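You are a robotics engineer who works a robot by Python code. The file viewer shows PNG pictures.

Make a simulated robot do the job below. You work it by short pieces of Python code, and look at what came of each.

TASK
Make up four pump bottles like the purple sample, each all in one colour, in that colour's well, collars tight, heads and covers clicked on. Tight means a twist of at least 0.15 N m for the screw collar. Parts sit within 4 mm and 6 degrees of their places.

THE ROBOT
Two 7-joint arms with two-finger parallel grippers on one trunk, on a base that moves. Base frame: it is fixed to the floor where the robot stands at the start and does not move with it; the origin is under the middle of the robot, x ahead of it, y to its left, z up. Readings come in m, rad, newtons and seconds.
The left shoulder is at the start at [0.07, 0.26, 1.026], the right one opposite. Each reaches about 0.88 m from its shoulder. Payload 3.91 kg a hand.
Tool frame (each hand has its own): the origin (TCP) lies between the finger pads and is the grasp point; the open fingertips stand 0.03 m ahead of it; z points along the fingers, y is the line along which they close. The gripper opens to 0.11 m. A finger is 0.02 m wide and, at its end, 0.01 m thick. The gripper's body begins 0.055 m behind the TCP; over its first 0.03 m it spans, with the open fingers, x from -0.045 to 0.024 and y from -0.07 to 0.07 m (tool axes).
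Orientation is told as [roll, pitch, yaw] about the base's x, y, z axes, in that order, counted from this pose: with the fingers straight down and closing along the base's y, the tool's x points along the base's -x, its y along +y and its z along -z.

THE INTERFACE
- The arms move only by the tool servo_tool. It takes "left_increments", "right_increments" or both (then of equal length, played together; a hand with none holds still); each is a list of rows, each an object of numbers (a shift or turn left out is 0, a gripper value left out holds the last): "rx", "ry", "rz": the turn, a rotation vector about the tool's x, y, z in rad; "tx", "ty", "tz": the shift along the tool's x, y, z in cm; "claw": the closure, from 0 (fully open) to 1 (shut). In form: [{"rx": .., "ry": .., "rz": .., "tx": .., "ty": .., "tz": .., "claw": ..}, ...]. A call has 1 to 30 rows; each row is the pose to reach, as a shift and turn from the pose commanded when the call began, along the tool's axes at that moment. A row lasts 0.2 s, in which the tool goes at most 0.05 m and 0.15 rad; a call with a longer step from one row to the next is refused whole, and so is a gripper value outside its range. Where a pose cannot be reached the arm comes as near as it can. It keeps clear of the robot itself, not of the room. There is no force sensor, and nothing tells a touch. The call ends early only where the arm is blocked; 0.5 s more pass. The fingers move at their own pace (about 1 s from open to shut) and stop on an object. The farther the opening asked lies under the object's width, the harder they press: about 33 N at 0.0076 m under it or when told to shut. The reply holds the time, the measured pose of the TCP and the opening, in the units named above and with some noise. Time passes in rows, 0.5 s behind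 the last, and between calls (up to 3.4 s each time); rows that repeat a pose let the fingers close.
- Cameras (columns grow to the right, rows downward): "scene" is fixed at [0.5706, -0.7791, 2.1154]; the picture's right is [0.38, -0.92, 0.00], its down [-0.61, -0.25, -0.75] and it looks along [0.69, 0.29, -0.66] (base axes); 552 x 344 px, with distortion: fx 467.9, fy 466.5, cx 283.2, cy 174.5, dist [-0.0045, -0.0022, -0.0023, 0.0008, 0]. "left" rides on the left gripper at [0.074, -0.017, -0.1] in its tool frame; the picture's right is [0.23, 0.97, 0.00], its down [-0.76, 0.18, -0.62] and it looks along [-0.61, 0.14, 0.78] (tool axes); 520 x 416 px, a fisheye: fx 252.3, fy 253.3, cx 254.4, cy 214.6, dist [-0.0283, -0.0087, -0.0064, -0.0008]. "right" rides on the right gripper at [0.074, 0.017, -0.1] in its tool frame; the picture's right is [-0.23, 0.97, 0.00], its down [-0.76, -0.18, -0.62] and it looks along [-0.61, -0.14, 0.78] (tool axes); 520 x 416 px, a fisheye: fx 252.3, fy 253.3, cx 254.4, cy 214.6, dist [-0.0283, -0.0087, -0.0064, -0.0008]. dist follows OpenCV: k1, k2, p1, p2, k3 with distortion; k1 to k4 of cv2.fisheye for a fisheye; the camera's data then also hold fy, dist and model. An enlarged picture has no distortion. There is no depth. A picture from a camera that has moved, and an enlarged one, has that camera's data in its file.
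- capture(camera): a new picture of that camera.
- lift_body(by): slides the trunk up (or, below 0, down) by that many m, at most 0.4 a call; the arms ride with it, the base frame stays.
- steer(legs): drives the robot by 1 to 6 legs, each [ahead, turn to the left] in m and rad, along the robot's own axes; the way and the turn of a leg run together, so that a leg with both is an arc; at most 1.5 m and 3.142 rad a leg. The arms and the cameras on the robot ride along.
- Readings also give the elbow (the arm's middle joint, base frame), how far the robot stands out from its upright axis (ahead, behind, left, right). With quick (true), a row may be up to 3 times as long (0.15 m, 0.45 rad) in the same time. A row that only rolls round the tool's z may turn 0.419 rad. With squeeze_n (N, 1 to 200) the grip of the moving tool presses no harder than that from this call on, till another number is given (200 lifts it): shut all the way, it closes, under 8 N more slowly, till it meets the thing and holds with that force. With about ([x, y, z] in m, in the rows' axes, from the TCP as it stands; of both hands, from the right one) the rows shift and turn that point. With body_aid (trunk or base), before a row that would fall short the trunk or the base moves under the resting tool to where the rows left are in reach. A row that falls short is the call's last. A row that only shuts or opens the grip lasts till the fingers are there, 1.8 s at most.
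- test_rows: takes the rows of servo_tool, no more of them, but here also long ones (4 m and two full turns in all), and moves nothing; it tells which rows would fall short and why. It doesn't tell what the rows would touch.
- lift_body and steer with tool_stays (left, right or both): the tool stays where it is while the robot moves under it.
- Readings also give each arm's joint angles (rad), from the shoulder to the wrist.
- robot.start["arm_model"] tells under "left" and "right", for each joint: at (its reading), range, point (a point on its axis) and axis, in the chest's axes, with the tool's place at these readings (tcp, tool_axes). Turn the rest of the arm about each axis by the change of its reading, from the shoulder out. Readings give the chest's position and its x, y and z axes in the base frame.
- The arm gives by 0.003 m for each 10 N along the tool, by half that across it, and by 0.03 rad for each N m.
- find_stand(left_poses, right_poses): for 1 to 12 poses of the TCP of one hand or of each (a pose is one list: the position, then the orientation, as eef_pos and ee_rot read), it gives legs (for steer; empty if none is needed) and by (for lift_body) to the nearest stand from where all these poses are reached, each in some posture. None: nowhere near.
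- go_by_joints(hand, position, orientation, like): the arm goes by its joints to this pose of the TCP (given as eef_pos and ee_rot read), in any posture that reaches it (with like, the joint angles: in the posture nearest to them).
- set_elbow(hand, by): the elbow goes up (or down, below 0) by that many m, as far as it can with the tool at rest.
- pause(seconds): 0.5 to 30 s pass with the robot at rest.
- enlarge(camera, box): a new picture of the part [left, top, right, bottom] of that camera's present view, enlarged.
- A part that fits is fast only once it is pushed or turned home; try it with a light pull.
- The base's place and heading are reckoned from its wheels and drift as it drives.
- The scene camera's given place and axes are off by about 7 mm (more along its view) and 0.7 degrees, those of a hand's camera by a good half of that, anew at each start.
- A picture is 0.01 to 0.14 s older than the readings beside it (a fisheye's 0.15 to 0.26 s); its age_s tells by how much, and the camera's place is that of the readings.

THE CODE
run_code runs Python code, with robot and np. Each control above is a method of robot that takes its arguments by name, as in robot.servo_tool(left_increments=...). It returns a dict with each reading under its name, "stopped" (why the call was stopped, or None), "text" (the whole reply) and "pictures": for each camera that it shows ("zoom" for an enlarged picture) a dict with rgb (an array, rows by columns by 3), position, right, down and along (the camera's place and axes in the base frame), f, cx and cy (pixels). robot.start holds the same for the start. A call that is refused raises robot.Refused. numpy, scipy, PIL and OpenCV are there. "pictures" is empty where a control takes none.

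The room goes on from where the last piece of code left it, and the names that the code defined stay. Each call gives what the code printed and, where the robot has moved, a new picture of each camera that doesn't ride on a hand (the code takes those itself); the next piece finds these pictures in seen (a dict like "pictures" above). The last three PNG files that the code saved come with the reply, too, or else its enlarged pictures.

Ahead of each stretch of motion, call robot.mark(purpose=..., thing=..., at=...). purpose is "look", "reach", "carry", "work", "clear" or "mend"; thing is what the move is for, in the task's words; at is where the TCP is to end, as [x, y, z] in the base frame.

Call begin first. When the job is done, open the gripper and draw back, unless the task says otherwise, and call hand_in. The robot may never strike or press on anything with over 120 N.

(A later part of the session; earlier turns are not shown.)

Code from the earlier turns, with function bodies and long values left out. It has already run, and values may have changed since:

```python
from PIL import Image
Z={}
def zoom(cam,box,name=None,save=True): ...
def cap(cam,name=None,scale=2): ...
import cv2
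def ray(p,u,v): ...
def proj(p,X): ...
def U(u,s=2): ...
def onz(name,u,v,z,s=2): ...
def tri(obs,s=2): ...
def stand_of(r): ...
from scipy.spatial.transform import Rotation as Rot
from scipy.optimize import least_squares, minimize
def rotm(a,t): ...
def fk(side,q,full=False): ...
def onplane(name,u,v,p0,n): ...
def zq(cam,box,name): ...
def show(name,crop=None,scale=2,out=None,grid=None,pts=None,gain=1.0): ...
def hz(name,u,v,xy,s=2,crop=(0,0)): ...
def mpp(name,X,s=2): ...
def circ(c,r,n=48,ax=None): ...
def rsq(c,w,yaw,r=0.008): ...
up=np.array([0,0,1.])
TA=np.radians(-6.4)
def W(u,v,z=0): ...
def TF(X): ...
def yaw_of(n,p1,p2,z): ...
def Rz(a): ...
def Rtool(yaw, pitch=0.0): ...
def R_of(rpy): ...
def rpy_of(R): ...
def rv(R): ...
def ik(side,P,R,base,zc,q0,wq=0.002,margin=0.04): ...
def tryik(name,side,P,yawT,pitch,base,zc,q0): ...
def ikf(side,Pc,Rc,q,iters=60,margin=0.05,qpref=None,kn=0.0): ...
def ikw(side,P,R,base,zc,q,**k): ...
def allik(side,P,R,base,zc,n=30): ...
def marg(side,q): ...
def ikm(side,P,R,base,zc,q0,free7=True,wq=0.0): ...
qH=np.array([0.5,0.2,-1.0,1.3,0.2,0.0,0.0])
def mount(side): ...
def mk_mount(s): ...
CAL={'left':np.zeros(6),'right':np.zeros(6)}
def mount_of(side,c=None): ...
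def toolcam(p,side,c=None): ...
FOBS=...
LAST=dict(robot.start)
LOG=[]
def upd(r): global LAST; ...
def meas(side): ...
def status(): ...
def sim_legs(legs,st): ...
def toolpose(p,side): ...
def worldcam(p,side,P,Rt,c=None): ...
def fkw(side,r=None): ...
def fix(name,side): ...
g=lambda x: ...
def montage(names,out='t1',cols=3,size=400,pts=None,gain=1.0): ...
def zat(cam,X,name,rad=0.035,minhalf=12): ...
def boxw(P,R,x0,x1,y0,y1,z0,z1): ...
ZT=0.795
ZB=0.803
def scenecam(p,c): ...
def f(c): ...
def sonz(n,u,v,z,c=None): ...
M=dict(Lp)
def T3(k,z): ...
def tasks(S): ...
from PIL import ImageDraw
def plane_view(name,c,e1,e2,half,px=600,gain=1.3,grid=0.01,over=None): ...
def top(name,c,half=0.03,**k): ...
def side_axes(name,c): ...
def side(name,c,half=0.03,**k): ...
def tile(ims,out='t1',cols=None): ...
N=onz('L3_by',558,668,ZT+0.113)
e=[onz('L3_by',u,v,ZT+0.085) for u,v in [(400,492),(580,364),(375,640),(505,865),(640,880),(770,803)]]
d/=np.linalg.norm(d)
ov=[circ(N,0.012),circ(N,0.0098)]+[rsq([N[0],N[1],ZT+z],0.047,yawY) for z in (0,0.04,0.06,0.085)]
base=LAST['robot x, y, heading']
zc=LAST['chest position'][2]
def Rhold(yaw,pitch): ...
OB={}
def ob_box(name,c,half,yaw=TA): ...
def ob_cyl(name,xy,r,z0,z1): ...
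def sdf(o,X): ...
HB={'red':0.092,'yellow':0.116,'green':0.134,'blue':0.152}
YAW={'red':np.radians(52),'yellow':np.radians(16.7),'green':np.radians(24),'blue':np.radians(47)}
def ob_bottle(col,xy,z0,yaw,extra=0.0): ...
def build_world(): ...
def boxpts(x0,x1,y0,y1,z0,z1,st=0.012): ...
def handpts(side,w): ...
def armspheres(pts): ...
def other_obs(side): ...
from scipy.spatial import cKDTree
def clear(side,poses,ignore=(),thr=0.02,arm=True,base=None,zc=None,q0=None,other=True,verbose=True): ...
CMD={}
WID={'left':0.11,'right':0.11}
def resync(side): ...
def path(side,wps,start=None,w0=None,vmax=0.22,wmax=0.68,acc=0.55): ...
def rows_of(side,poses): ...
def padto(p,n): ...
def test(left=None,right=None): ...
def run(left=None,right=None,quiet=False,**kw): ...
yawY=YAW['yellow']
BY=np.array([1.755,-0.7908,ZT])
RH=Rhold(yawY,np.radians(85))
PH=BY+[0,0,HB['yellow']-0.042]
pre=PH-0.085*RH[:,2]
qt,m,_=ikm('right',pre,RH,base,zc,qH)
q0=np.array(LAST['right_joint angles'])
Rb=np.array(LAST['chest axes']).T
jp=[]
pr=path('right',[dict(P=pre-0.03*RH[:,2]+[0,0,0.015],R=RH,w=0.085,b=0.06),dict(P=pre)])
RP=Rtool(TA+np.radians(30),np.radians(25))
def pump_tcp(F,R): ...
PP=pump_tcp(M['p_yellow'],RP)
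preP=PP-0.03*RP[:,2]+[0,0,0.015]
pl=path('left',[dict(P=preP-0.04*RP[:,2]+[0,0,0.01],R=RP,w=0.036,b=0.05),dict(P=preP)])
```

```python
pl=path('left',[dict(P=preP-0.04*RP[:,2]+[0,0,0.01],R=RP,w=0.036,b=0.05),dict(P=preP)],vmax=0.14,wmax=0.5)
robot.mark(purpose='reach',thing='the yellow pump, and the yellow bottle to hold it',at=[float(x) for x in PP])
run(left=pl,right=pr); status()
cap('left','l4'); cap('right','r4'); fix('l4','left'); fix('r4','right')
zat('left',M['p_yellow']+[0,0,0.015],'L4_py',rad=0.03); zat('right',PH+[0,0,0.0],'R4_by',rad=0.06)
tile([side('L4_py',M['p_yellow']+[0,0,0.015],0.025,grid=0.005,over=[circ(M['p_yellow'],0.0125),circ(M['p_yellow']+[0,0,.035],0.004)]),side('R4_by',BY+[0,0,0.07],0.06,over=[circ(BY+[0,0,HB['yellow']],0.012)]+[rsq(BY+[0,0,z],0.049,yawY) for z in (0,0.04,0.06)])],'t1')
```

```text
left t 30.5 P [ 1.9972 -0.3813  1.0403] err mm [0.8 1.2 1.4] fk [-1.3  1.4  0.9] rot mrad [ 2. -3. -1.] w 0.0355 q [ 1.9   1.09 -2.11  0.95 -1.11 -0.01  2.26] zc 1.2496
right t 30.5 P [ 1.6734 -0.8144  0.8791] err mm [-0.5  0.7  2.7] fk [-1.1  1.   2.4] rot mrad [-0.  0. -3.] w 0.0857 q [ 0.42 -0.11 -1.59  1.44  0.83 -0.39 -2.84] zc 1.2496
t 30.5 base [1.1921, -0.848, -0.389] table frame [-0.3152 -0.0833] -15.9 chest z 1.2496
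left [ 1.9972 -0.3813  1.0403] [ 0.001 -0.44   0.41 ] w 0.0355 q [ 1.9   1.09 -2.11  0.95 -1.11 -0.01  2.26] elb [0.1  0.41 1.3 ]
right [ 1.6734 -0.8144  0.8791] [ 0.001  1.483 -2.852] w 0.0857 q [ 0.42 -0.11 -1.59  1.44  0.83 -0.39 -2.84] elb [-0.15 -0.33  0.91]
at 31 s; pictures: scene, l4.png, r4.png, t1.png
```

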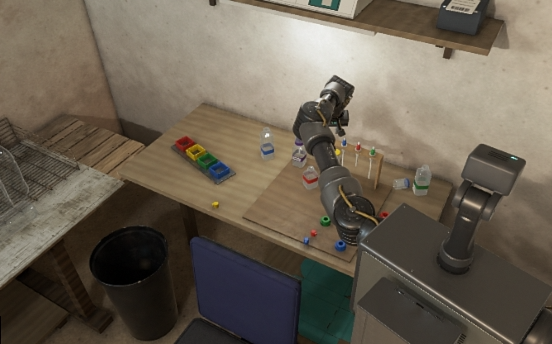

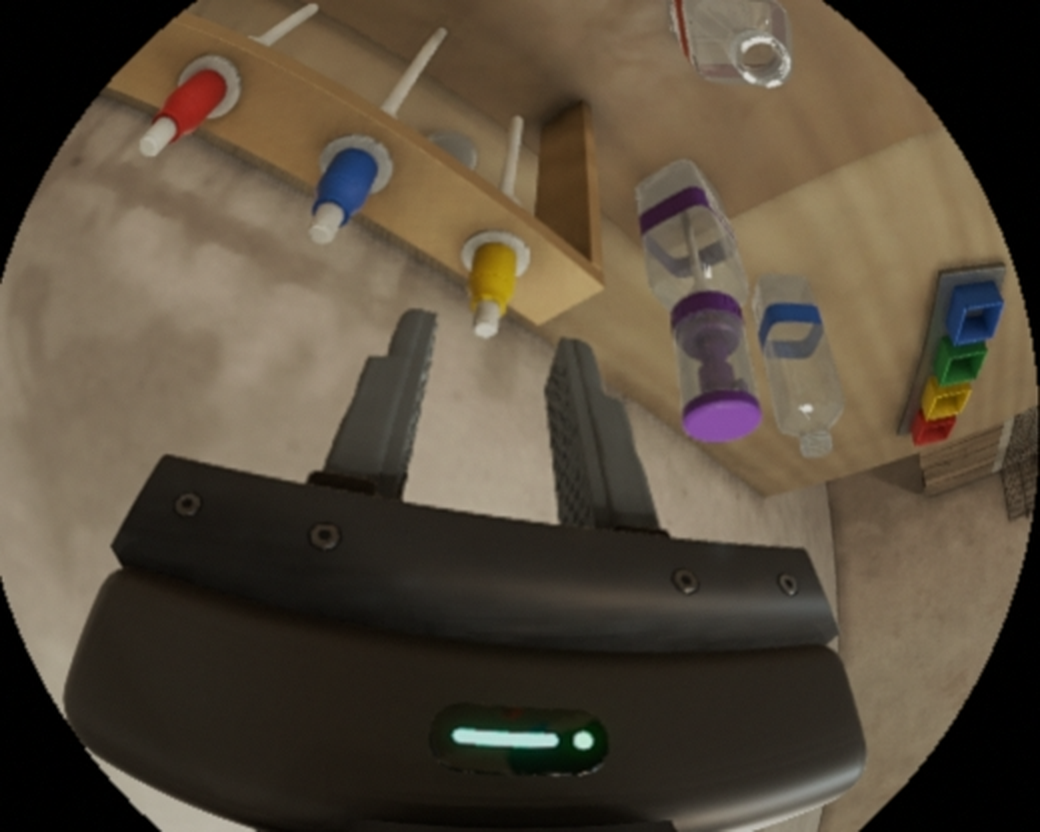

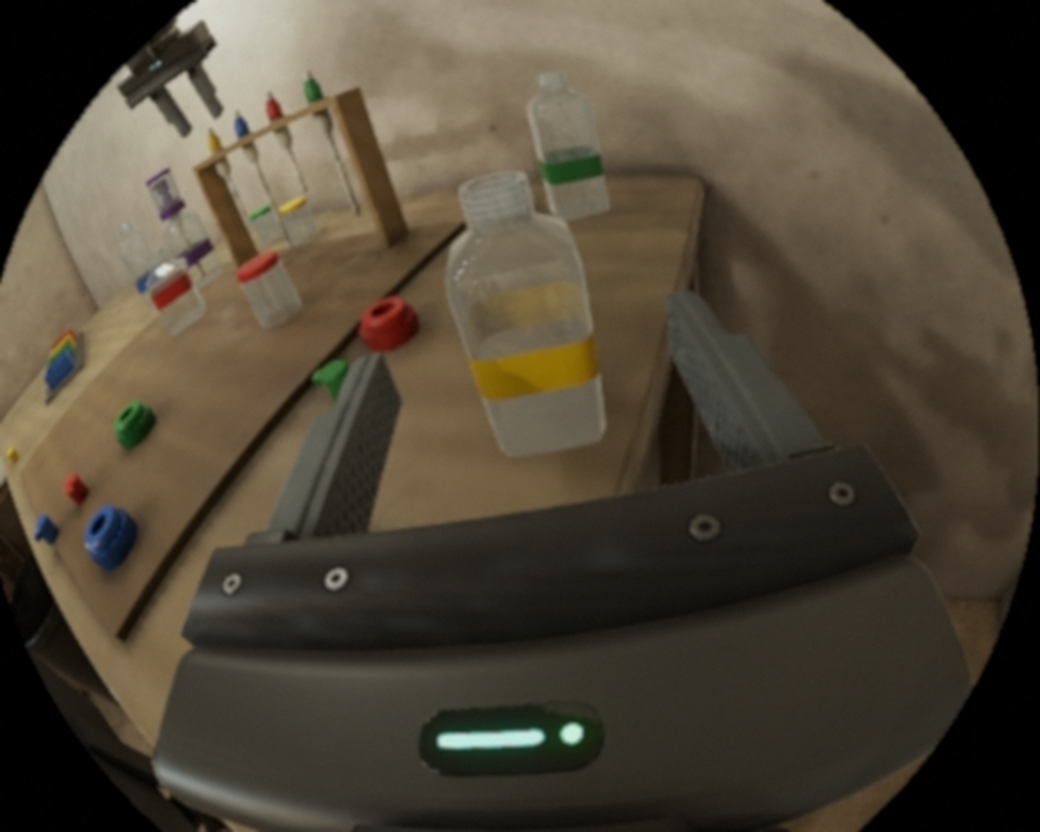

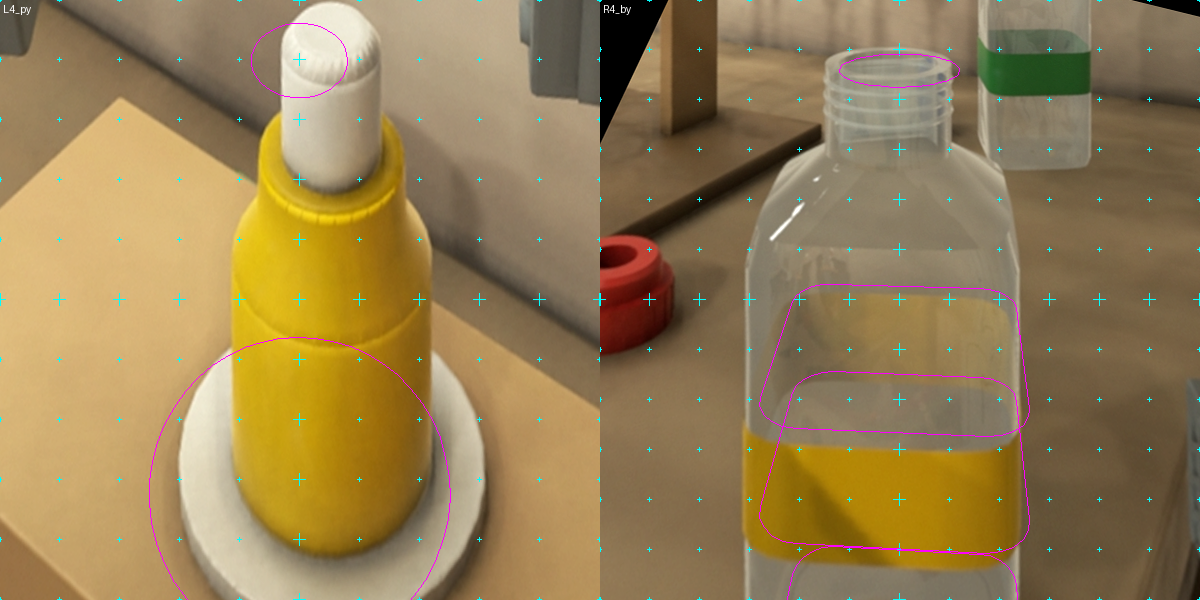

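```python
PROF={'p':[(0,0.008),(0.0165,0.008),(0.021,0.006),(0.0255,0.0058)],          # from flange top
      'c':[(-0.0225,0.0202),(-0.0095,0.0203),(-0.008,0.018),(-0.008,0.016),(-0.002,0.016),(0,0.0142)],   # from top
      'h':[(-0.02,0.0095),(-0.001,0.0095),(0,0.0085)],
      'v':[(-0.006,0.0198),(-0.0015,0.0198),(0,0.0183)]}
def score(rgb,col):
    a=cv2.GaussianBlur(rgb.astype(np.float32),(0,0),0.8); r,g,b=a[...,0],a[...,1],a[...,2]; s=r+g+b+12
    return {'red':(r-g)/s-0.1,'green':(g-r)/s+0.05,'blue':(b-r)/s+0.1,'yellow':(g-b)/s-0.1,'purple':(b-g)/s+0.05}[col]
from scipy.ndimage import map_coordinates
def contour3d(p,X,prof,ax=up):
    ax=np.asarray(ax,float); cs=[circ(X+z*ax,r,96,ax)[:-1] for z,r in prof]; H,Wd=p['rgb'].shape[:2]; pad=200
    mask=np.zeros((H+2*pad,Wd+2*pad),np.uint8); cand=list(cs)
    for a,b in zip(cs,cs[1:]):
        both=np.vstack([a,b]); uv=proj(p,both); idx=cv2.convexHull(uv.astype(np.float32),returnPoints=False)[:,0]
        cv2.fillConvexPoly(mask,np.round((uv[idx]+pad)*16).astype(np.int32),255,shift=4)
        for i,j in zip(idx,np.roll(idx,-1)):
            d=np.linalg.norm(uv[i]-uv[j])
            if (i<96)!=(j<96) and d>4: cand.append(both[i]+np.linspace(0,1,int(d/4)+2)[1:-1,None]*(both[j]-both[i]))
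    C=np.vstack(cand); uv=proj(p,C)
    sd=cv2.GaussianBlur(cv2.distanceTransform(255-mask,cv2.DIST_L2,5)-cv2.distanceTransform(mask,cv2.DIST_L2,5),(0,0),1.5)
    S=lambda im,q: map_coordinates(im,[q[:,1]+pad,q[:,0]+pad],order=1,mode='nearest')
    k=(S(sd,uv)>-1.3)&(uv[:,0]>3)&(uv[:,1]>3)&(uv[:,0]<Wd-4)&(uv[:,1]<H-4); C=C[k]; uv=uv[k]
    n=np.c_[S(sd,uv+[2,0])-S(sd,uv-[2,0]),S(sd,uv+[0,2])-S(sd,uv-[0,2])]; n/=np.linalg.norm(n,axis=1)[:,None]+1e-9
    return C-X,n
def edges(p,sc,X,D,n,rng_):
    uv=proj(p,X+D); t=np.arange(-rng_,rng_+0.1,0.5); Q=uv[:,None]+t[None,:,None]*n[:,None]
    v=map_coordinates(sc,[Q[...,1],Q[...,0]],order=1,mode='nearest'); g=np.zeros_like(v); g[:,3:-3]=v[:,:-6]-v[:,6:]
    g[:,3:-3]*= (v[:,6:]<0.17)|(v[:,6:]<0.55*v[:,:-6])
    i=g.argmax(1); ok=(g.max(1)>0.05)&(i>3)&(i<len(t)-4); r=np.arange(len(i)); i=np.clip(i,1,len(t)-2)
    a,b,c=g[r,i-1],g[r,i],g[r,i+1]; off=t[i]+0.5*np.clip(0.5*(a-c)/(a-2*b+c-1e-9),-1,1)
    return (uv+off[:,None]*n),ok
def fitobj(name,X,kind,col,mode='ray',ax=up,rng0=0.006,prof=None,keep=None,cam=None):
    """mode ray: free in 3D with the depth held loosely; 'z': height fixed; returns X, rms(mm), n"""
    p=cam or Z[name]; sc=score(p['rgb'],col); X=np.array(X,float); X0=X.copy(); prof=prof or PROF[kind]
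    d=X-p['position']; d/=np.linalg.norm(d); m=np.linalg.norm(proj(p,X+0.001*np.cross(d,p['down'])/np.linalg.norm(np.cross(d,p['down'])))-proj(p,X))
    for it,rg in enumerate((rng0,rng0/2,0.0015,0.001)):
        D,n=contour3d(p,X,prof,ax)
        if keep is not None: k=keep(D); D=D[k]; n=n[k]
        E,ok=edges(p,sc,X,D,n,max(5,rg*1000*m))
        if ok.sum()<12: return X0,9,0
        def f(x):
            Y=X+x[:3]/1000; res=((proj(p,Y+D[ok]*(1+x[3]))-E[ok])*n[ok]).sum(1)/m
            pri={'ray':[30*(Y-X0)@d*1000,x[3]*2],'z':[30*(Y-X0)@np.asarray(ax)*1000,x[3]*2],'free':[0.001*(Y-X0)@d*1000,x[3]*1000]}[mode]
            return np.r_[res,pri]
        s=least_squares(f,np.zeros(4),loss='cauchy' if it else 'soft_l1',f_scale=0.25 if it else 0.6); X=X+s.x[:3]/1000
        if mode=='ray': X=p['position']+(X-p['position'])*((X0-p['position'])@d)/((X-p['position'])@d)
        if mode=='z': X=p['position']+(X-p['position'])*((X0-p['position'])@np.asarray(ax))/((X-p['position'])@np.asarray(ax))
    res=s.fun[:-2]; inl=np.abs(res)<0.5
    global FITINFO; FITINFO=dict(scale=1+s.x[3],D=D,E=E[ok])
    return X,round(float(np.sqrt(np.mean(res[inl]**2))),2),round(float(inl.sum()/len(D)),2)
def outline(X,kind,ax=up): return [circ(np.asarray(X)+z*np.asarray(ax),r,48,ax) for z,r in PROF[kind]]
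M['s_purple']=M['sample']+[0,0,0.179]
for k in ('p_blue','p_red','s_purple'): zat('left',M[k]+[0,0,0.012*(k[0]=='p')],'L4_'+k,rad=0.03)
Z['L4_p_yellow']=Z['L4_py']; Z['L3_p_green']=Z['L3_pg']
for k in ('p_blue','p_red','p_yellow'): Z['L3_'+k]=Z['L3_pb']
for k in ('c_red','c_green','c_blue','v_red','h_red','p_green','p_red','p_blue','p_yellow','v_yellow'): zat('right',M[k],'R4_'+k,rad=0.035)
OBS=[]
def addobs(st,keys,verbose=True):
    for k in keys:
        n=st+'_'+k
        if n not in Z: continue
        kind,col=k.split('_'); kind='v' if kind=='s' else kind
        X,e,q=fitobj(n,M[k],kind,col)
        if verbose: print(n,np.round(1000*(X-M[k]),1),e,q,round(FITINFO['scale'],3))
        if q>0.45: OBS.append((st,n,k,proj(Z[n],X)))
addobs('L3',['c_red','h_green','c_green','v_red','p_green','p_red','p_blue','p_yellow'])
addobs('R3',['c_red','c_yellow']); addobs('L4',['p_yellow','p_blue','p_red','s_purple'])
addobs('R4',['c_red','c_green','c_blue','v_red','h_red','p_green','p_red','p_blue','p_yellow','v_yellow'])
```

```text
L3_c_red [ 3.9 -2.1  0.4] 0.18 0.95 0.997
L3_h_green [4.6 3.3 1.2] 0.11 0.5 1.039
L3_c_green [ 3.9  0.4 -0. ] 0.11 1.0 0.985
L3_v_red [0.9 1.9 1.8] 0.15 0.88 1.029
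L3_p_green [1.4 0.1 2. ] 0.14 0.81 0.978
L3_p_red [1.3 0.5 2.4] 0.15 0.76 0.959
L3_p_blue [1.  0.8 2.7] 0.14 0.78 0.95
L3_p_yellow [0.9 0.8 2.8] 0.13 0.76 0.962
R3_c_red [ 3.9 -0.6  4. ] 0.23 0.48 0.975
R3_c_yellow [ 4.5 -0.9  2.1] 0.19 0.85 0.99
L4_p_yellow [ 2.3 -1.7  1.2] 0.15 0.78 1.02
L4_p_blue [ 1.6 -4.4  1.1] 0.19 0.8 1.017
L4_p_red [-0.2 -6.4  2.4] 0.19 0.79 0.992
L4_s_purple [ 5.9 -0.3  4.8] 0.12 0.69 1.022
R4_c_red [ 0.8 -0.2  1.1] 0.21 0.8 0.987
R4_c_green [1.2 0.5 2.8] 0.2 0.83 0.982
R4_c_blue [1.2 1.2 3. ] 0.22 0.96 0.988
R4_v_red [-1.5  2.7  4.4] 0.16 0.48 1.014
R4_h_red [2.2 0.8 3.4] 0.08 1.0 0.965
R4_p_green [-0.7  1.   4.9] 0.1 0.63 0.953
R4_p_red [-0.7  0.8  4.8] 0.11 0.66 0.959
R4_p_blue [-0.9  0.9  4.6] 0.11 0.67 0.954
R4_p_yellow [-0.8  0.7  4.5] 0.12 0.69 0.964
R4_v_yellow [ 1.2 -0.8  2. ] 0.11 0.55 1.006
at 31 s; pictures: 197_zoom.png, 199_zoom.png, 201_zoom.png
```

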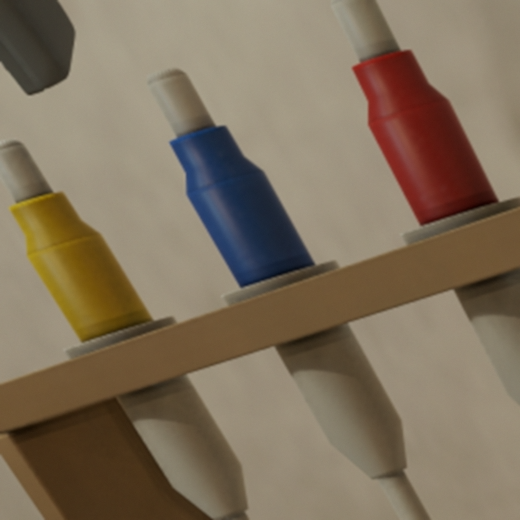

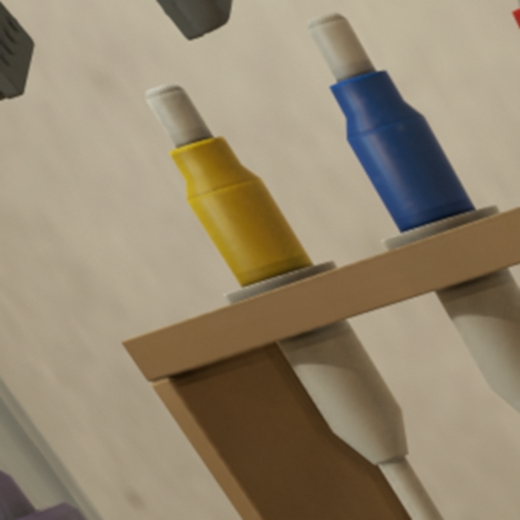

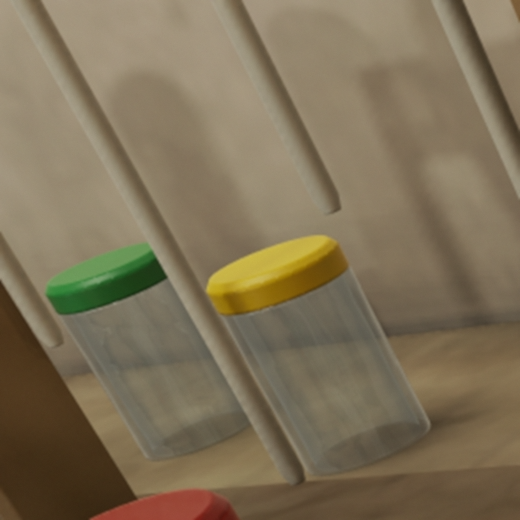

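```python
ST={}
def avgpose(L):
    R0=L[0][1]; return np.mean([a[0] for a in L],0),Rot.from_rotvec(np.mean([rv(a[1]@R0.T) for a in L],0)).as_matrix()@R0
def station(st,side,name,r=None):
    r=r or LAST
    ST[st]=(side,)+avgpose([Z[name]['tool'],(np.array(r[side+'_eef_pos']),R_of(r[side+'_ee_rot'])),fkw(side,r)])
r3=[x for x in LOG if abs(x['t']-25.5)<0.2][-1]
station('L3','left','l3',r3); station('R3','right','r3',r3); station('L4','left','l4'); station('R4','right','r4')
def run_ba(verbose=True,use=None):
    obs=[o for o in OBS if use is None or o[0] in use]
    sts=sorted({o[0] for o in obs}); ks=sorted({o[2] for o in obs}); ns=len(sts)
    def unpack(x): return {'left':x[:6],'right':x[6:12]},{s:x[12+6*i:18+6*i] for i,s in enumerate(sts)},{k:M[k]+x[12+6*ns+3*i:15+6*ns+3*i] for i,k in enumerate(ks)}
    def f(x,detail=False):
        c,sp,X=unpack(x); res=[]
        for st,n,k,uv in obs:
            side,P,R=ST[st]; cam=worldcam(Z[n],side,P+sp[st][:3],Rot.from_rotvec(sp[st][3:]).as_matrix()@R,c[side])
            o,d=ray(cam,*uv); e=X[k]-o; dist=e@d; e=e-d*dist; res.append(e/(0.0003+0.0008*dist))
        if detail: return res
        for side in FOBS:
            res+=[(proj(toolcam(Z[n],side,c[side]),Xf)-[U(u,1.5),U(v,1.5)])/3.0 for n,u,v,Xf in FOBS[side]]; res+=[c[side][:3]/0.004,c[side][3:]/0.006]
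        for s in sts: res+=[sp[s][:3]/0.0006,sp[s][3:]/0.001]
        for k in ks: res.append((X[k]-M[k])/0.01)
        return np.concatenate(res)
    x0=np.r_[CAL['left'],CAL['right'],np.zeros(6*ns+3*len(ks))]
    s=least_squares(f,x0,x_scale=0.002,loss='soft_l1',f_scale=2)
    c,sp,X=unpack(s.x); sig=np.sqrt(np.diag(np.linalg.inv(s.jac.T@s.jac)))
    if verbose:
        print('cost',round(s.cost,1),'n',len(obs))
        for i,side in enumerate(c): print(side,np.round(1000*c[side],1),'+-',np.round(1000*sig[6*i:6*i+6],1))
        print('stations',{st:np.round(1000*sp[st],1).tolist() for st in sts[-8:]})
        print('big',[(o[1],round(float(np.linalg.norm(e)),1)) for o,e in zip(obs,f(s.x,True)) if np.linalg.norm(e)>2])
        for i,k in enumerate(ks): print(k,X[k],np.round(1000*sig[12+6*ns+3*i:15+6*ns+3*i],1),sum(o[2]==k for o in obs))
    return c,sp,X
def refix():
    for n,p in list(Z.items()):
        if 'tool' in p:
            st=n.split('_')[0]
            Z[n]=worldcam(p,p['side'],*(ST[st][1:] if st in ST else p['tool']))
c,sp,X=run_ba()
```

```text
cost 13.6 n 24
left [ 0.2  3.7 -1.  -9.4  1.3 11.2] +- [0.5 0.6 0.5 3.2 3.2 2.4]
right [-0.4 -5.6 -0.6  0.  -1.8 -2. ] +- [0.5 0.4 0.5 1.7 2.8 1.7]
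stations {'L3': [0.1, 0.1, 0.2, 0.2, -0.0, -0.2], 'L4': [-0.2, 0.2, -0.2, 0.1, 0.0, -0.0], 'R3': [-0.1, -0.0, -0.1, -0.1, 0.1, 0.0], 'R4': [0.2, -0.3, -0.1, -0.1, 0.0, -0.2]}
big []
c_blue [ 1.6253 -0.5456  0.8292] [1.4 9.2 4. ] 1
c_green [ 1.7196 -0.46    0.8293] [0.8 1.7 1.3] 2
c_red [ 1.8306 -0.6626  0.8205] [0.9 0.9 1. ] 3
c_yellow [ 1.6429 -0.7206  0.8189] [4.4 6.6 6.4] 1
h_green [ 1.7724 -0.6526  0.8165] [1.2 2.8 9.7] 1
h_red [ 1.6463 -0.4356  0.8265] [1.7 9.5 3.2] 1
p_blue [ 2.0052 -0.4368  0.9689] [1.1 0.8 1.2] 3
p_green [ 1.9883 -0.5567  0.969 ] [1.6 1.2 1.2] 2
p_red [ 1.997  -0.4966  0.9689] [0.9 0.8 1. ] 3
p_yellow [ 2.0133 -0.3771  0.9687] [1.4 1.1 1.4] 3
s_purple [ 2.0118 -0.2435  0.9877] [4.6 7.9 4.6] 1
v_red [ 1.8664 -0.5282  0.8601] [1.  1.2 1.2] 2
v_yellow [ 2.0953 -0.3809  0.8495] [7.3 6.8 2.2] 1
at 31 s; pictures: none, as the robot has not moved
```

```python
CAL=c; M.update(X); refix()
ZT=0.798; ZB=0.8068
N1=tri([('L3_by',558,668)]+[('R4_by',*( (proj(Z['R4_by'],BY+[0,0,0.117])+0.5)*2-0.5))])
# manual check of the neck from the side
show('R4_by',scale=2,out='t2',gain=1.3)
BY=onz('L3_by',558,668,0.912); BY[2]=ZT; print(BY)
ov=[circ(BY+[0,0,0.114],0.0125)]+[rsq(BY+[0,0,z],0.0495,yawY) for z in (0,0.034,0.055,0.085)]
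tile([top('L3_by',BY+[0,0,.114],0.035,over=ov),side('R4_by',BY+[0,0,0.06],0.07,over=ov)],'t1')
zat('left',M['s_purple']-[0,0,0.03],'L4_s2',rad=0.045); zat('right',M['s_purple']-[0,0,0.035],'R4_s2',rad=0.05,minhalf=8)
tile([side('L4_s2',M['s_purple']-[0,0,0.035],0.05,grid=0.01),side('R4_s2',M['s_purple']-[0,0,0.035],0.05,grid=0.01,gain=1.6)],'t3')
```

```text
[ 1.753  -0.7893  0.798 ]
at 31 s; pictures: t2.png, t1.png, t3.png
```

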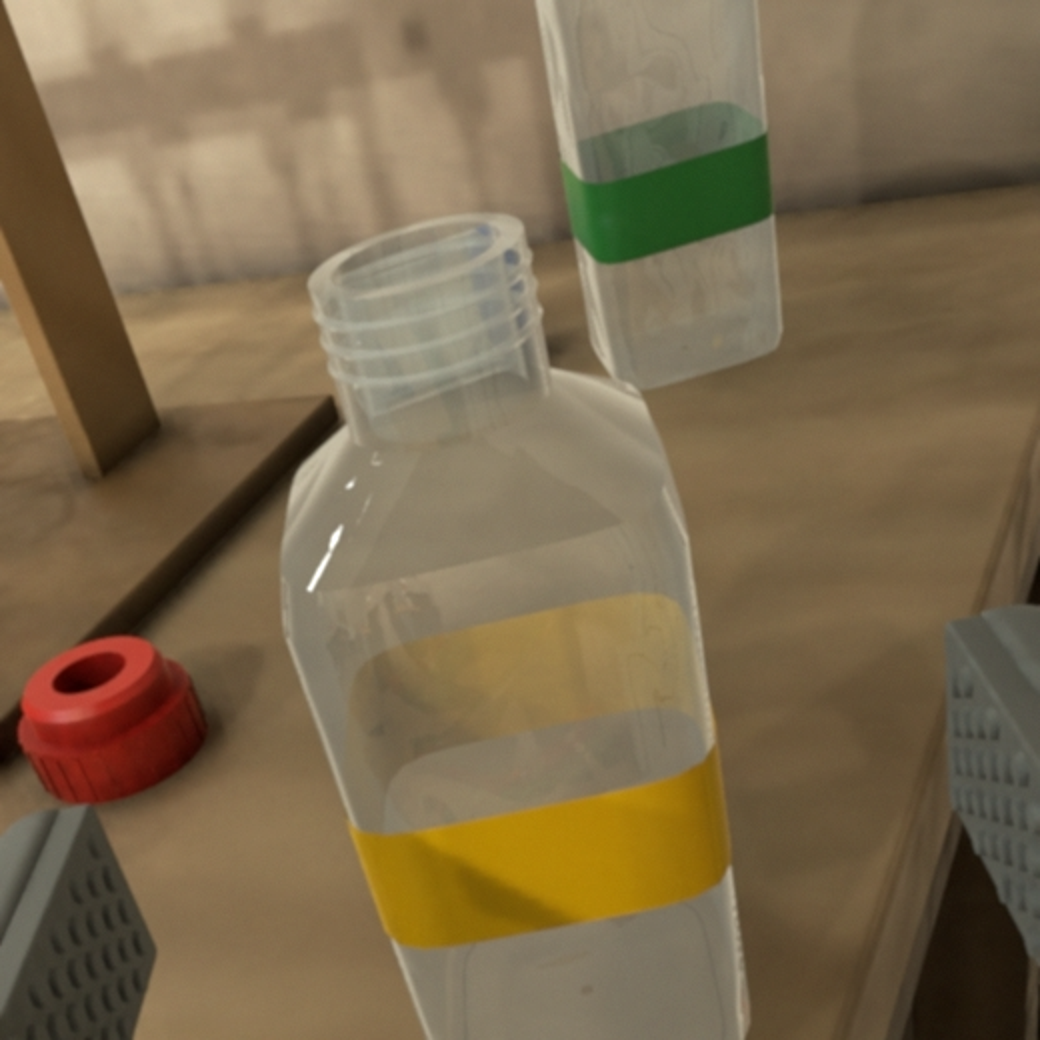

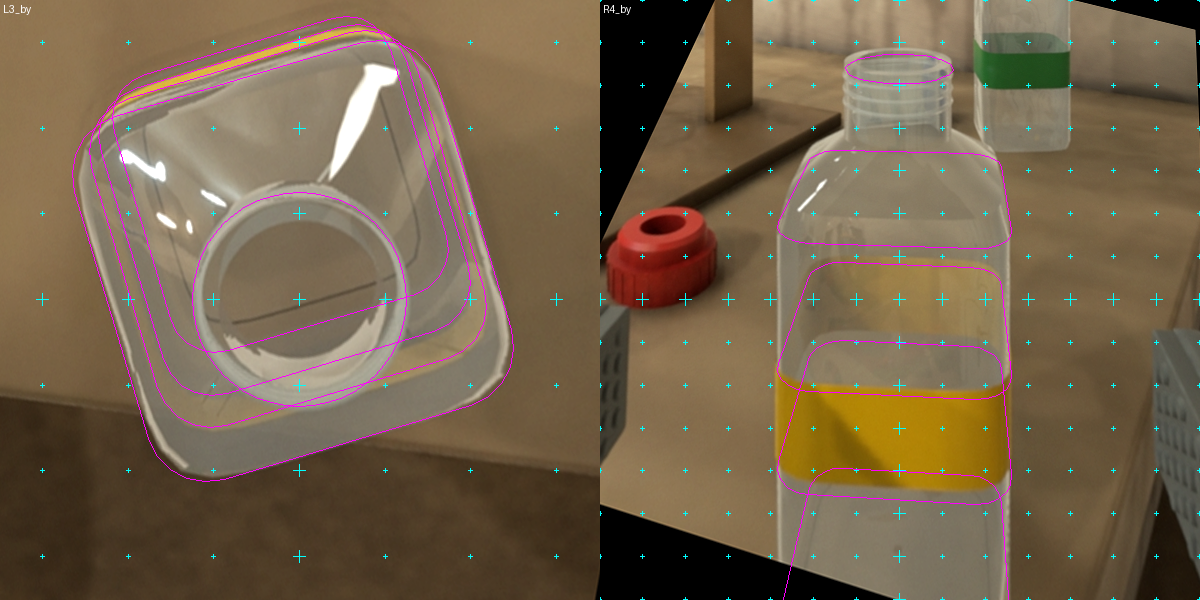

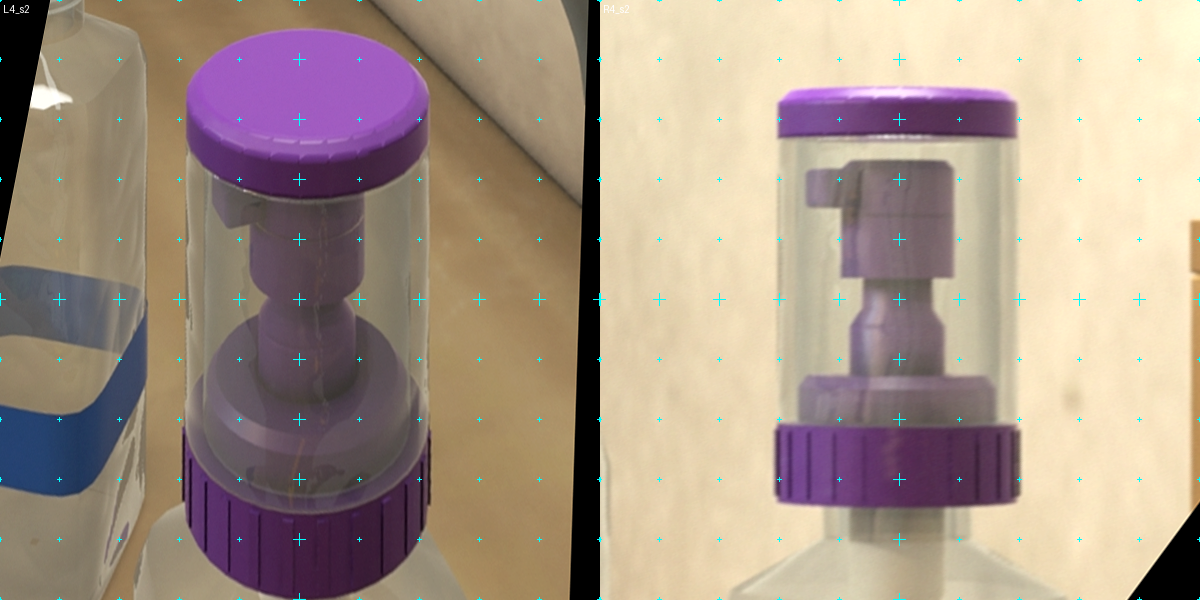

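```python
PROF.update(c=[(-0.0218,0.0204),(-0.0082,0.0204),(-0.0082,0.0164),(-0.0022,0.0164),(0,0.0147)],v=[(-0.008,0.02),(-0.002,0.02),(0,0.018)],h=[(-0.0197,0.0094),(-0.001,0.0094),(0,0.0084)])
ZT=0.7985; ZB=0.8073; HB.update(yellow=0.114,red=0.090,green=0.133,blue=0.151)
print(Z['r4']['tool'][0],ST['R4'][1],CMD['right'][0]); print(Z['l4']['tool'][0],ST['L4'][1],CMD['left'][0])
CMD['left']=ST['L4'][1:]; CMD['right']=ST['R4'][1:]
F,e,q=fitobj('L4_py',M['p_yellow'],'p','yellow','z'); print(F,e,q)
PP=pump_tcp(F,RP); BY[2]=ZT; PH=BY+[0,0,HB['yellow']-0.041]
for k in M:
    if k[:2]=='b_': M[k][2]+=0.0035
M['b_yellow']=BY+[0,0,0.002]; build_world()
ob_box('plank',np.r_[OB['plank'][1][:2],0.962],[0.017,0.132,0.005],OB['plank'][3])
pl=path('left',[dict(P=PP+[0,0,0.012]-0.004*RP[:,2],R=RP,b=0.012),dict(P=PP,v=0.05)],vmax=0.1)
pr=path('right',[dict(P=PH-0.04*RH[:,2]*[1,1,0.3],R=RH,w=0.078,b=0.02),dict(P=PH,w=0.072,v=0.08)],vmax=0.12)
clear('left',pl,thr=0.015); clear('right',pr,thr=0.015)
n=max(len(pl),len(pr)); pl=padto(pl,n); pr=padto(pr,n)
def grip(p,w,n=5): return list(p)+[(p[-1][0],p[-1][1],w)]*n
robot.mark(purpose='reach',thing='the yellow pump and the yellow bottle',at=[float(x) for x in PP])
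run(left=grip(pl,0.0,4),right=grip(pr,0.0,4),squeeze_n=25)
def snap(side,st,scale=2,save=True):
    n=st+'_all'; cap(side,n if save else None) if save else Z.__setitem__(n,robot.capture(camera=side)['pictures'][side]); fix(n,side); station(st,side,n); Z[n]=worldcam(Z[n],side,*ST[st][1:])
    CUR[side]=st; return ST[st][1:]
CUR={}
def zs(side,X,key,rad=0.035,minhalf=10):
    n=CUR[side]+'_'+key; p=zat(side,X,n,rad,minhalf)
    if p is None: return None
    Z[n]=worldcam(p,side,*ST[CUR[side]][1:]); return n
snap('left','L5'); snap('right','R5')
a=zs('left',F+[0,0,0.012],'p_yellow',0.03); b=zs('right',BY+[0,0,0.114],'neck',0.03)
tile([side(a,F+[0,0,0.012],0.025,grid=0.005,over=outline(F,'p')),side(b,BY+[0,0,0.114],0.025,grid=0.005)],'t1')
```

```text
[ 1.6728 -0.8149  0.8778] [ 1.673  -0.8145  0.8785] [ 1.6739 -0.8151  0.8764]
[ 1.9974 -0.3818  1.0418] [ 1.9966 -0.3814  1.0407] [ 1.9964 -0.3825  1.0389]
[ 2.0138 -0.3772  0.9687] 0.13 0.75
left n 4 margin (np.float64(0.36), 0) j7 [2.24 2.23 2.24 2.23] near: {'finger-plank': (0.004, 3), 'finger-p_yellow': (0.01, 3), 'finger-p_blue': (0.011, 3)}
right n 5 margin (np.float64(0.13), 4) j7 [-2.81 -2.81 -2.53 -2.53] near: {'finger-b_yellow': (0.011, 4)}
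left t 32.8 P [ 2.0054 -0.3823  1.0037] err mm [ 1.1 -0.9  1.3] fk [-1.4 -0.4  1. ] rot mrad [-0.  6. -2.] w 0.0355 q [ 1.79  1.06 -2.1   0.89 -1.03  0.03  2.26] zc 1.2498
right t 32.8 P [ 1.7455 -0.7939  0.8704] err mm [-7.5 -4.6 -1.1] fk [-9.1 -4.2 -0.9] rot mrad [ 2.  0. -3.] w 0.0713 q [ 0.76 -0.28 -2.    1.06  0.87 -0.59 -2.22] zc 1.2498
at 33 s; pictures: scene, L5_all.png, R5_all.png, t1.png
```

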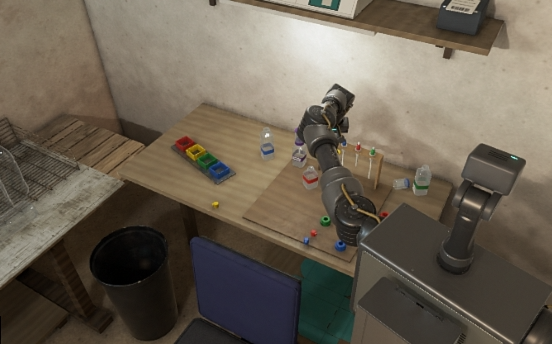

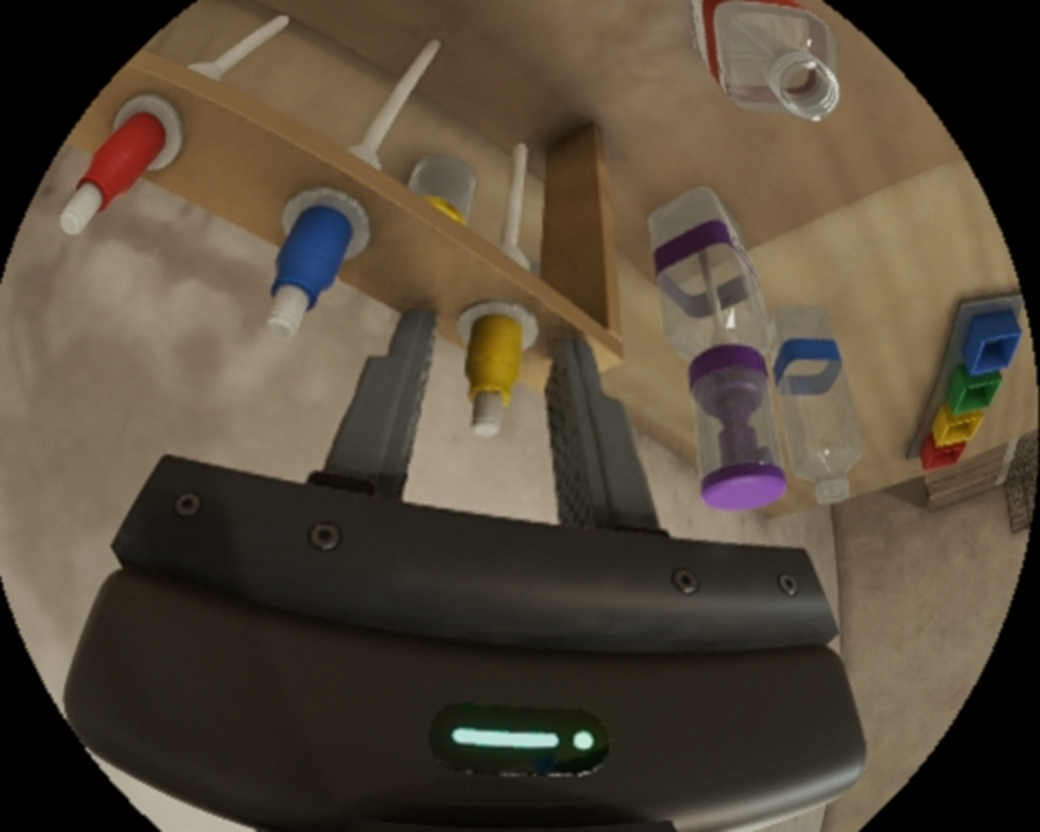

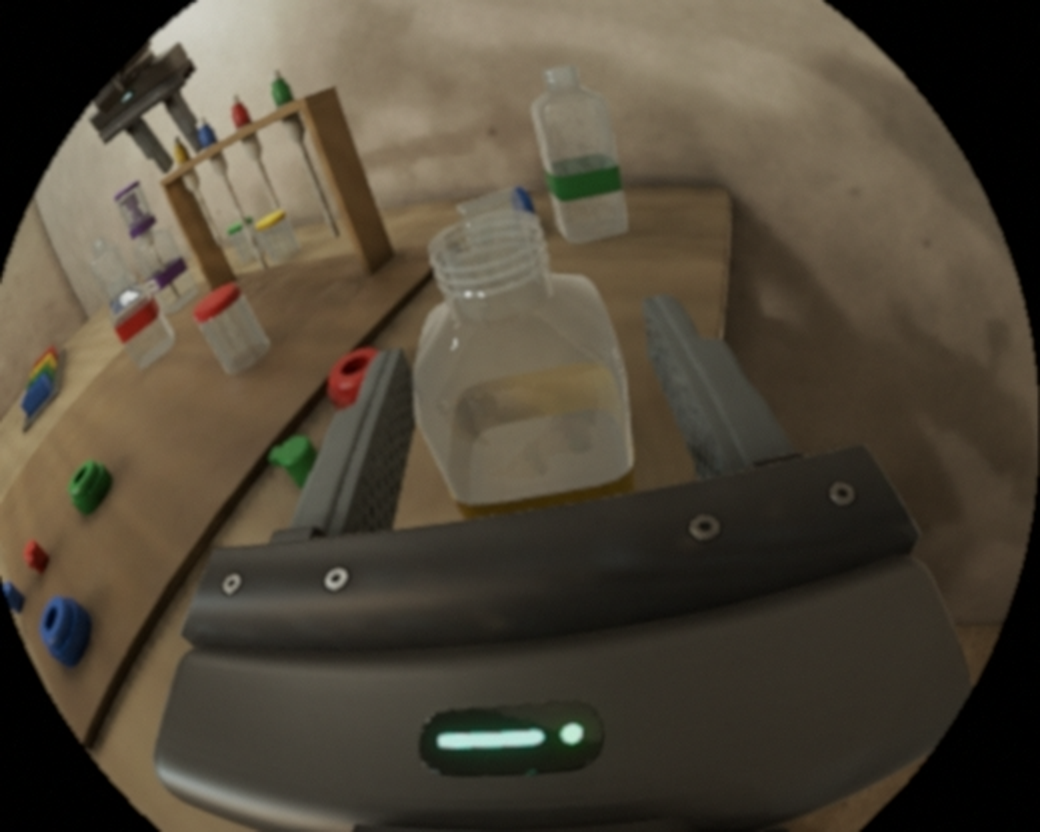

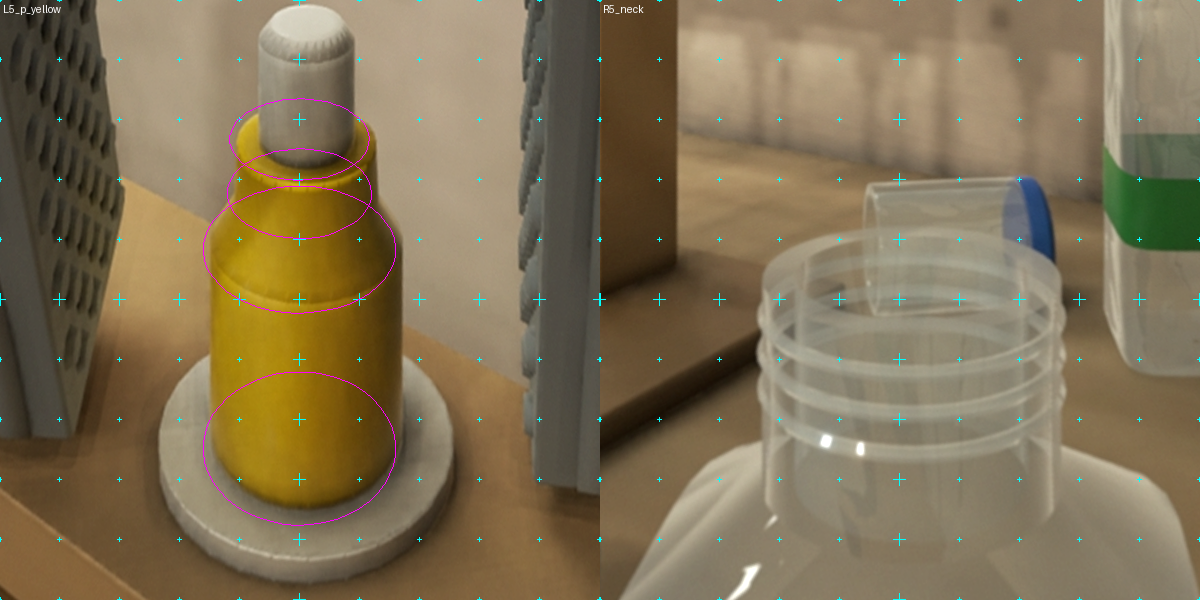

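```python
print(LAST['text'][-500:])
def tp(side,P,R,w=None,note=''):
    CMDs=CMD[side]; r=robot.test_rows(**{side+'_increments':rows_of(side,path(side,[dict(P=P,R=R)])[::-1][::3][::-1])}); print(note,r['text'])
print(CMD['right'][0],ST['R5'][1])
tp('right',PH,RH,note='same')
tp('right',PH+0.001*RH[:,2],RH,note='+1')
for d in (0.005,0.01,0.02,0.03): tp('right',PH-d*RH[:,2],RH,note=f'-{d}')
```

```text
proached as far as the arm can: row 5 (row 5: the arm would meet the robot's body; short by 0.01 m and 0.0 rad)
left joints allow a turn about the tool's z of: [5.411, -0.873]
right joints allow a turn about the tool's z of: [0.0, -0.698]
trunk travel left (down, up): [-0.761, 0.179]
robot x, y, heading: [1.1922, -0.848, -0.389]
stands out: [0.612, 0.284, 0.778, 0.33]
chest position: [1.1923, -0.8479, 1.2498]
chest axes: [[0.9243, -0.3817, -0.0002], [0.3817, 0.9243, 0.0], [0.0002, -0.0001, 1.0]]
[ 1.753  -0.7893  0.8715] [ 1.7445 -0.7937  0.8704]
same every row is in reach
+1 every row is in reach
-0.005 every row is in reach
-0.01 every row is in reach
-0.02 every row is in reach
-0.03 every row is in reach
at 33 s; pictures: scene
```

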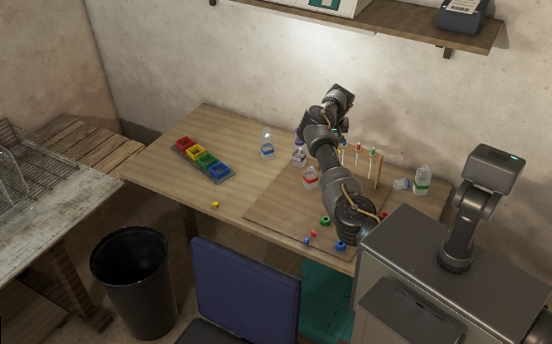

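```python
CMD['right']=ST['R5'][1:]; CMD['left']=ST['L5'][1:]
robot.mark(purpose='reach',thing='the yellow pump and the yellow bottle',at=[float(x) for x in PP])
run(left=[CMD['left']+(0.0,)],right=[CMD['right']+(0.0,)],squeeze_n=25)
print(LAST['text'][-420:])
snap('left','L6',save=False); snap('right','R6',save=False)
a=zs('left',F+[0,0,0.012],'p_yellow',0.03); b=zs('right',BY+[0,0,0.114],'neck',0.03); c_=zs('right',F+[0,0,-0.04],'tube',0.09)
Fg,e,q=fitobj(a,F,'p','yellow','z'); print(Fg,e,q); Pg,Rg=ST['L6'][1:]; print('in hand',Rg.T@(Fg-Pg))
tile([side(a,F+[0,0,0.012],0.025,grid=0.005,over=outline(Fg,'p'),px=500),side(b,BY+[0,0,0.114],0.025,grid=0.005,px=500),side(c_,F+[0,0,-0.05],0.09,px=500)],'t1')
```

```text
left t 34.3 P [ 2.0037 -0.3824  1.0036] err mm [-0.7 -0.6 -0.4] fk [-1.8 -0.2 -0.3] rot mrad [ 1. -0.  1.] w 0.0148 q [ 1.79  1.06 -2.1   0.89 -1.03  0.02  2.26] zc 1.2498
right t 34.3 P [ 1.7447 -0.7935  0.8703] err mm [ 0.2  0.2 -0.1] fk [-0.9  1.3  0.4] rot mrad [-1.  1.  2.] w 0.0494 q [ 0.76 -0.28 -2.    1.06  0.87 -0.59 -2.22] zc 1.2498
t_elbow: [1.428, -1.084, 0.9832]
left joints allow a turn about the tool's z of: [5.411, -0.873]
right joints allow a turn about the tool's z of: [0.0, -0.698]
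trunk travel left (down, up): [-0.761, 0.179]
robot x, y, heading: [1.1922, -0.848, -0.389]
stands out: [0.611, 0.284, 0.778, 0.33]
chest position: [1.1922, -0.8475, 1.2498]
chest axes: [[0.9243, -0.3817, 0.0], [0.3817, 0.9243, -0.0003], [0.0002, 0.0003, 1.0]]
[ 2.0138 -0.3774  0.9687] 0.17 0.57
in hand [0.0045 0.0001 0.0365]
at 34 s; pictures: scene, t1.png
```

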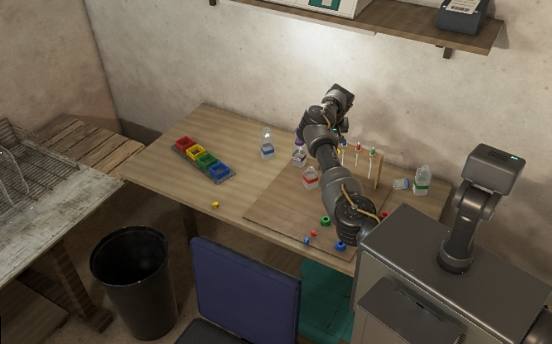

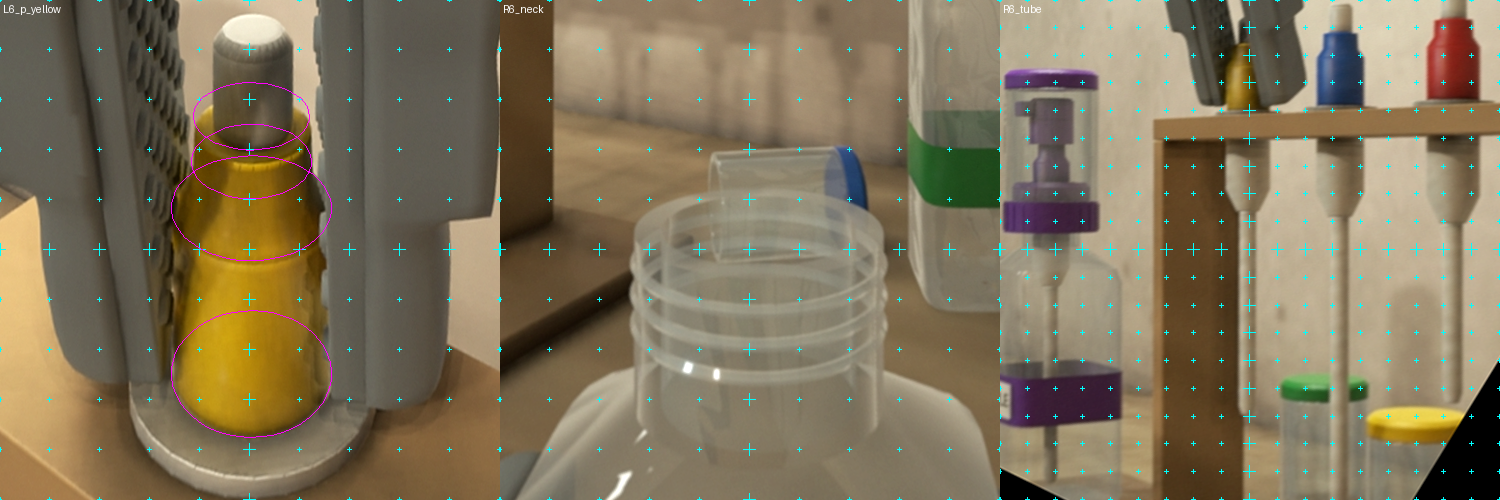

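```python
def tcp_for(X,R,inh): return np.asarray(X)-R@inh
def heldcheck(poses,inh,prof,ignore=(),R0=None,thr=0.015):
    """prof: (dz,r) circles about the held part's reference point, along the part's axis (vertical at R0)"""
    res={}; ax=R0.T@up; C=np.vstack([circ(inh+z*ax,r,12,ax) for z,r in prof]); OX,OS=other_obs('left'); tree=cKDTree(OX)
    for i,(P,R,w) in enumerate(poses):
        X=C@R.T+P; ds={n:sdf(o,X).min() for n,o in OB.items() if n not in ignore}; ds['otherhand']=tree.query(X)[0].min()
        for n,d in ds.items():
            if d<thr and d<res.get(n,(9,))[0]: res[n]=(round(float(d),3),i)
    print('held near:',res)
BY=BY+0.001*side_axes('R6_neck',BY)[0]
NK=BY+[0,0,HB['yellow']]
inh=Rg.T@(Fg-Pg); CMD['left']=(Pg,Rg); WID['left']=0.0; WID['right']=0.0
del OB['p_yellow']
RS=Rtool(np.radians(-26),np.radians(25)); TL=0.110
hover=NK+[0,0,TL+0.008]
pl=path('left',[dict(P=Pg+[0,0,0.035],R=RP,v=0.07,b=0.01),dict(P=Pg+[0,0,TL+0.035],v=0.16,b=0.025),dict(P=tcp_for(NK+[0.03,0.07,TL+0.075],RS,inh),R=RS,b=0.07),dict(P=tcp_for(hover,RS,inh),v=0.15)])
wc=lambda p,w: [(a,b,w) for a,b,_ in p]
clear('left',wc(pl,0.016),thr=0.02); heldcheck(pl,inh,[(-z,0.003) for z in np.arange(0.04,TL+.001,0.01)],R0=RP,ignore=('plank',)); test(left=pl)
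print([np.round(p[0]+p[1]@inh-Fg,3).tolist() for p in pl[3:10]])
```

```text
left n 19 margin (np.float64(0.17), 8) j7 [2.23 2.19 3.04 3.04] near: {'j5-shelf': (0.014, 6), 'finger-plank': (0.016, 0)}
held near: {'p_blue': (0.015, 6), 'n_yellow': (0.008, 18)}
test: left hand would fall short: row 19 (row 19: joint 7 at its end (1 is at the shoulder); short by 0.012 m and 0.0 rad; the last pose is in reach with the trunk moved by 0.05 m; with body_aid the robot looks for a place from which the rows are in reach)
[[0.0, 0.0, 0.077], [0.0, 0.0, 0.109], [-0.004, -0.007, 0.14], [-0.027, -0.042, 0.143], [-0.052, -0.078, 0.141], [-0.076, -0.115, 0.14], [-0.101, -0.151, 0.138]]
at 34 s; pictures: scene
```

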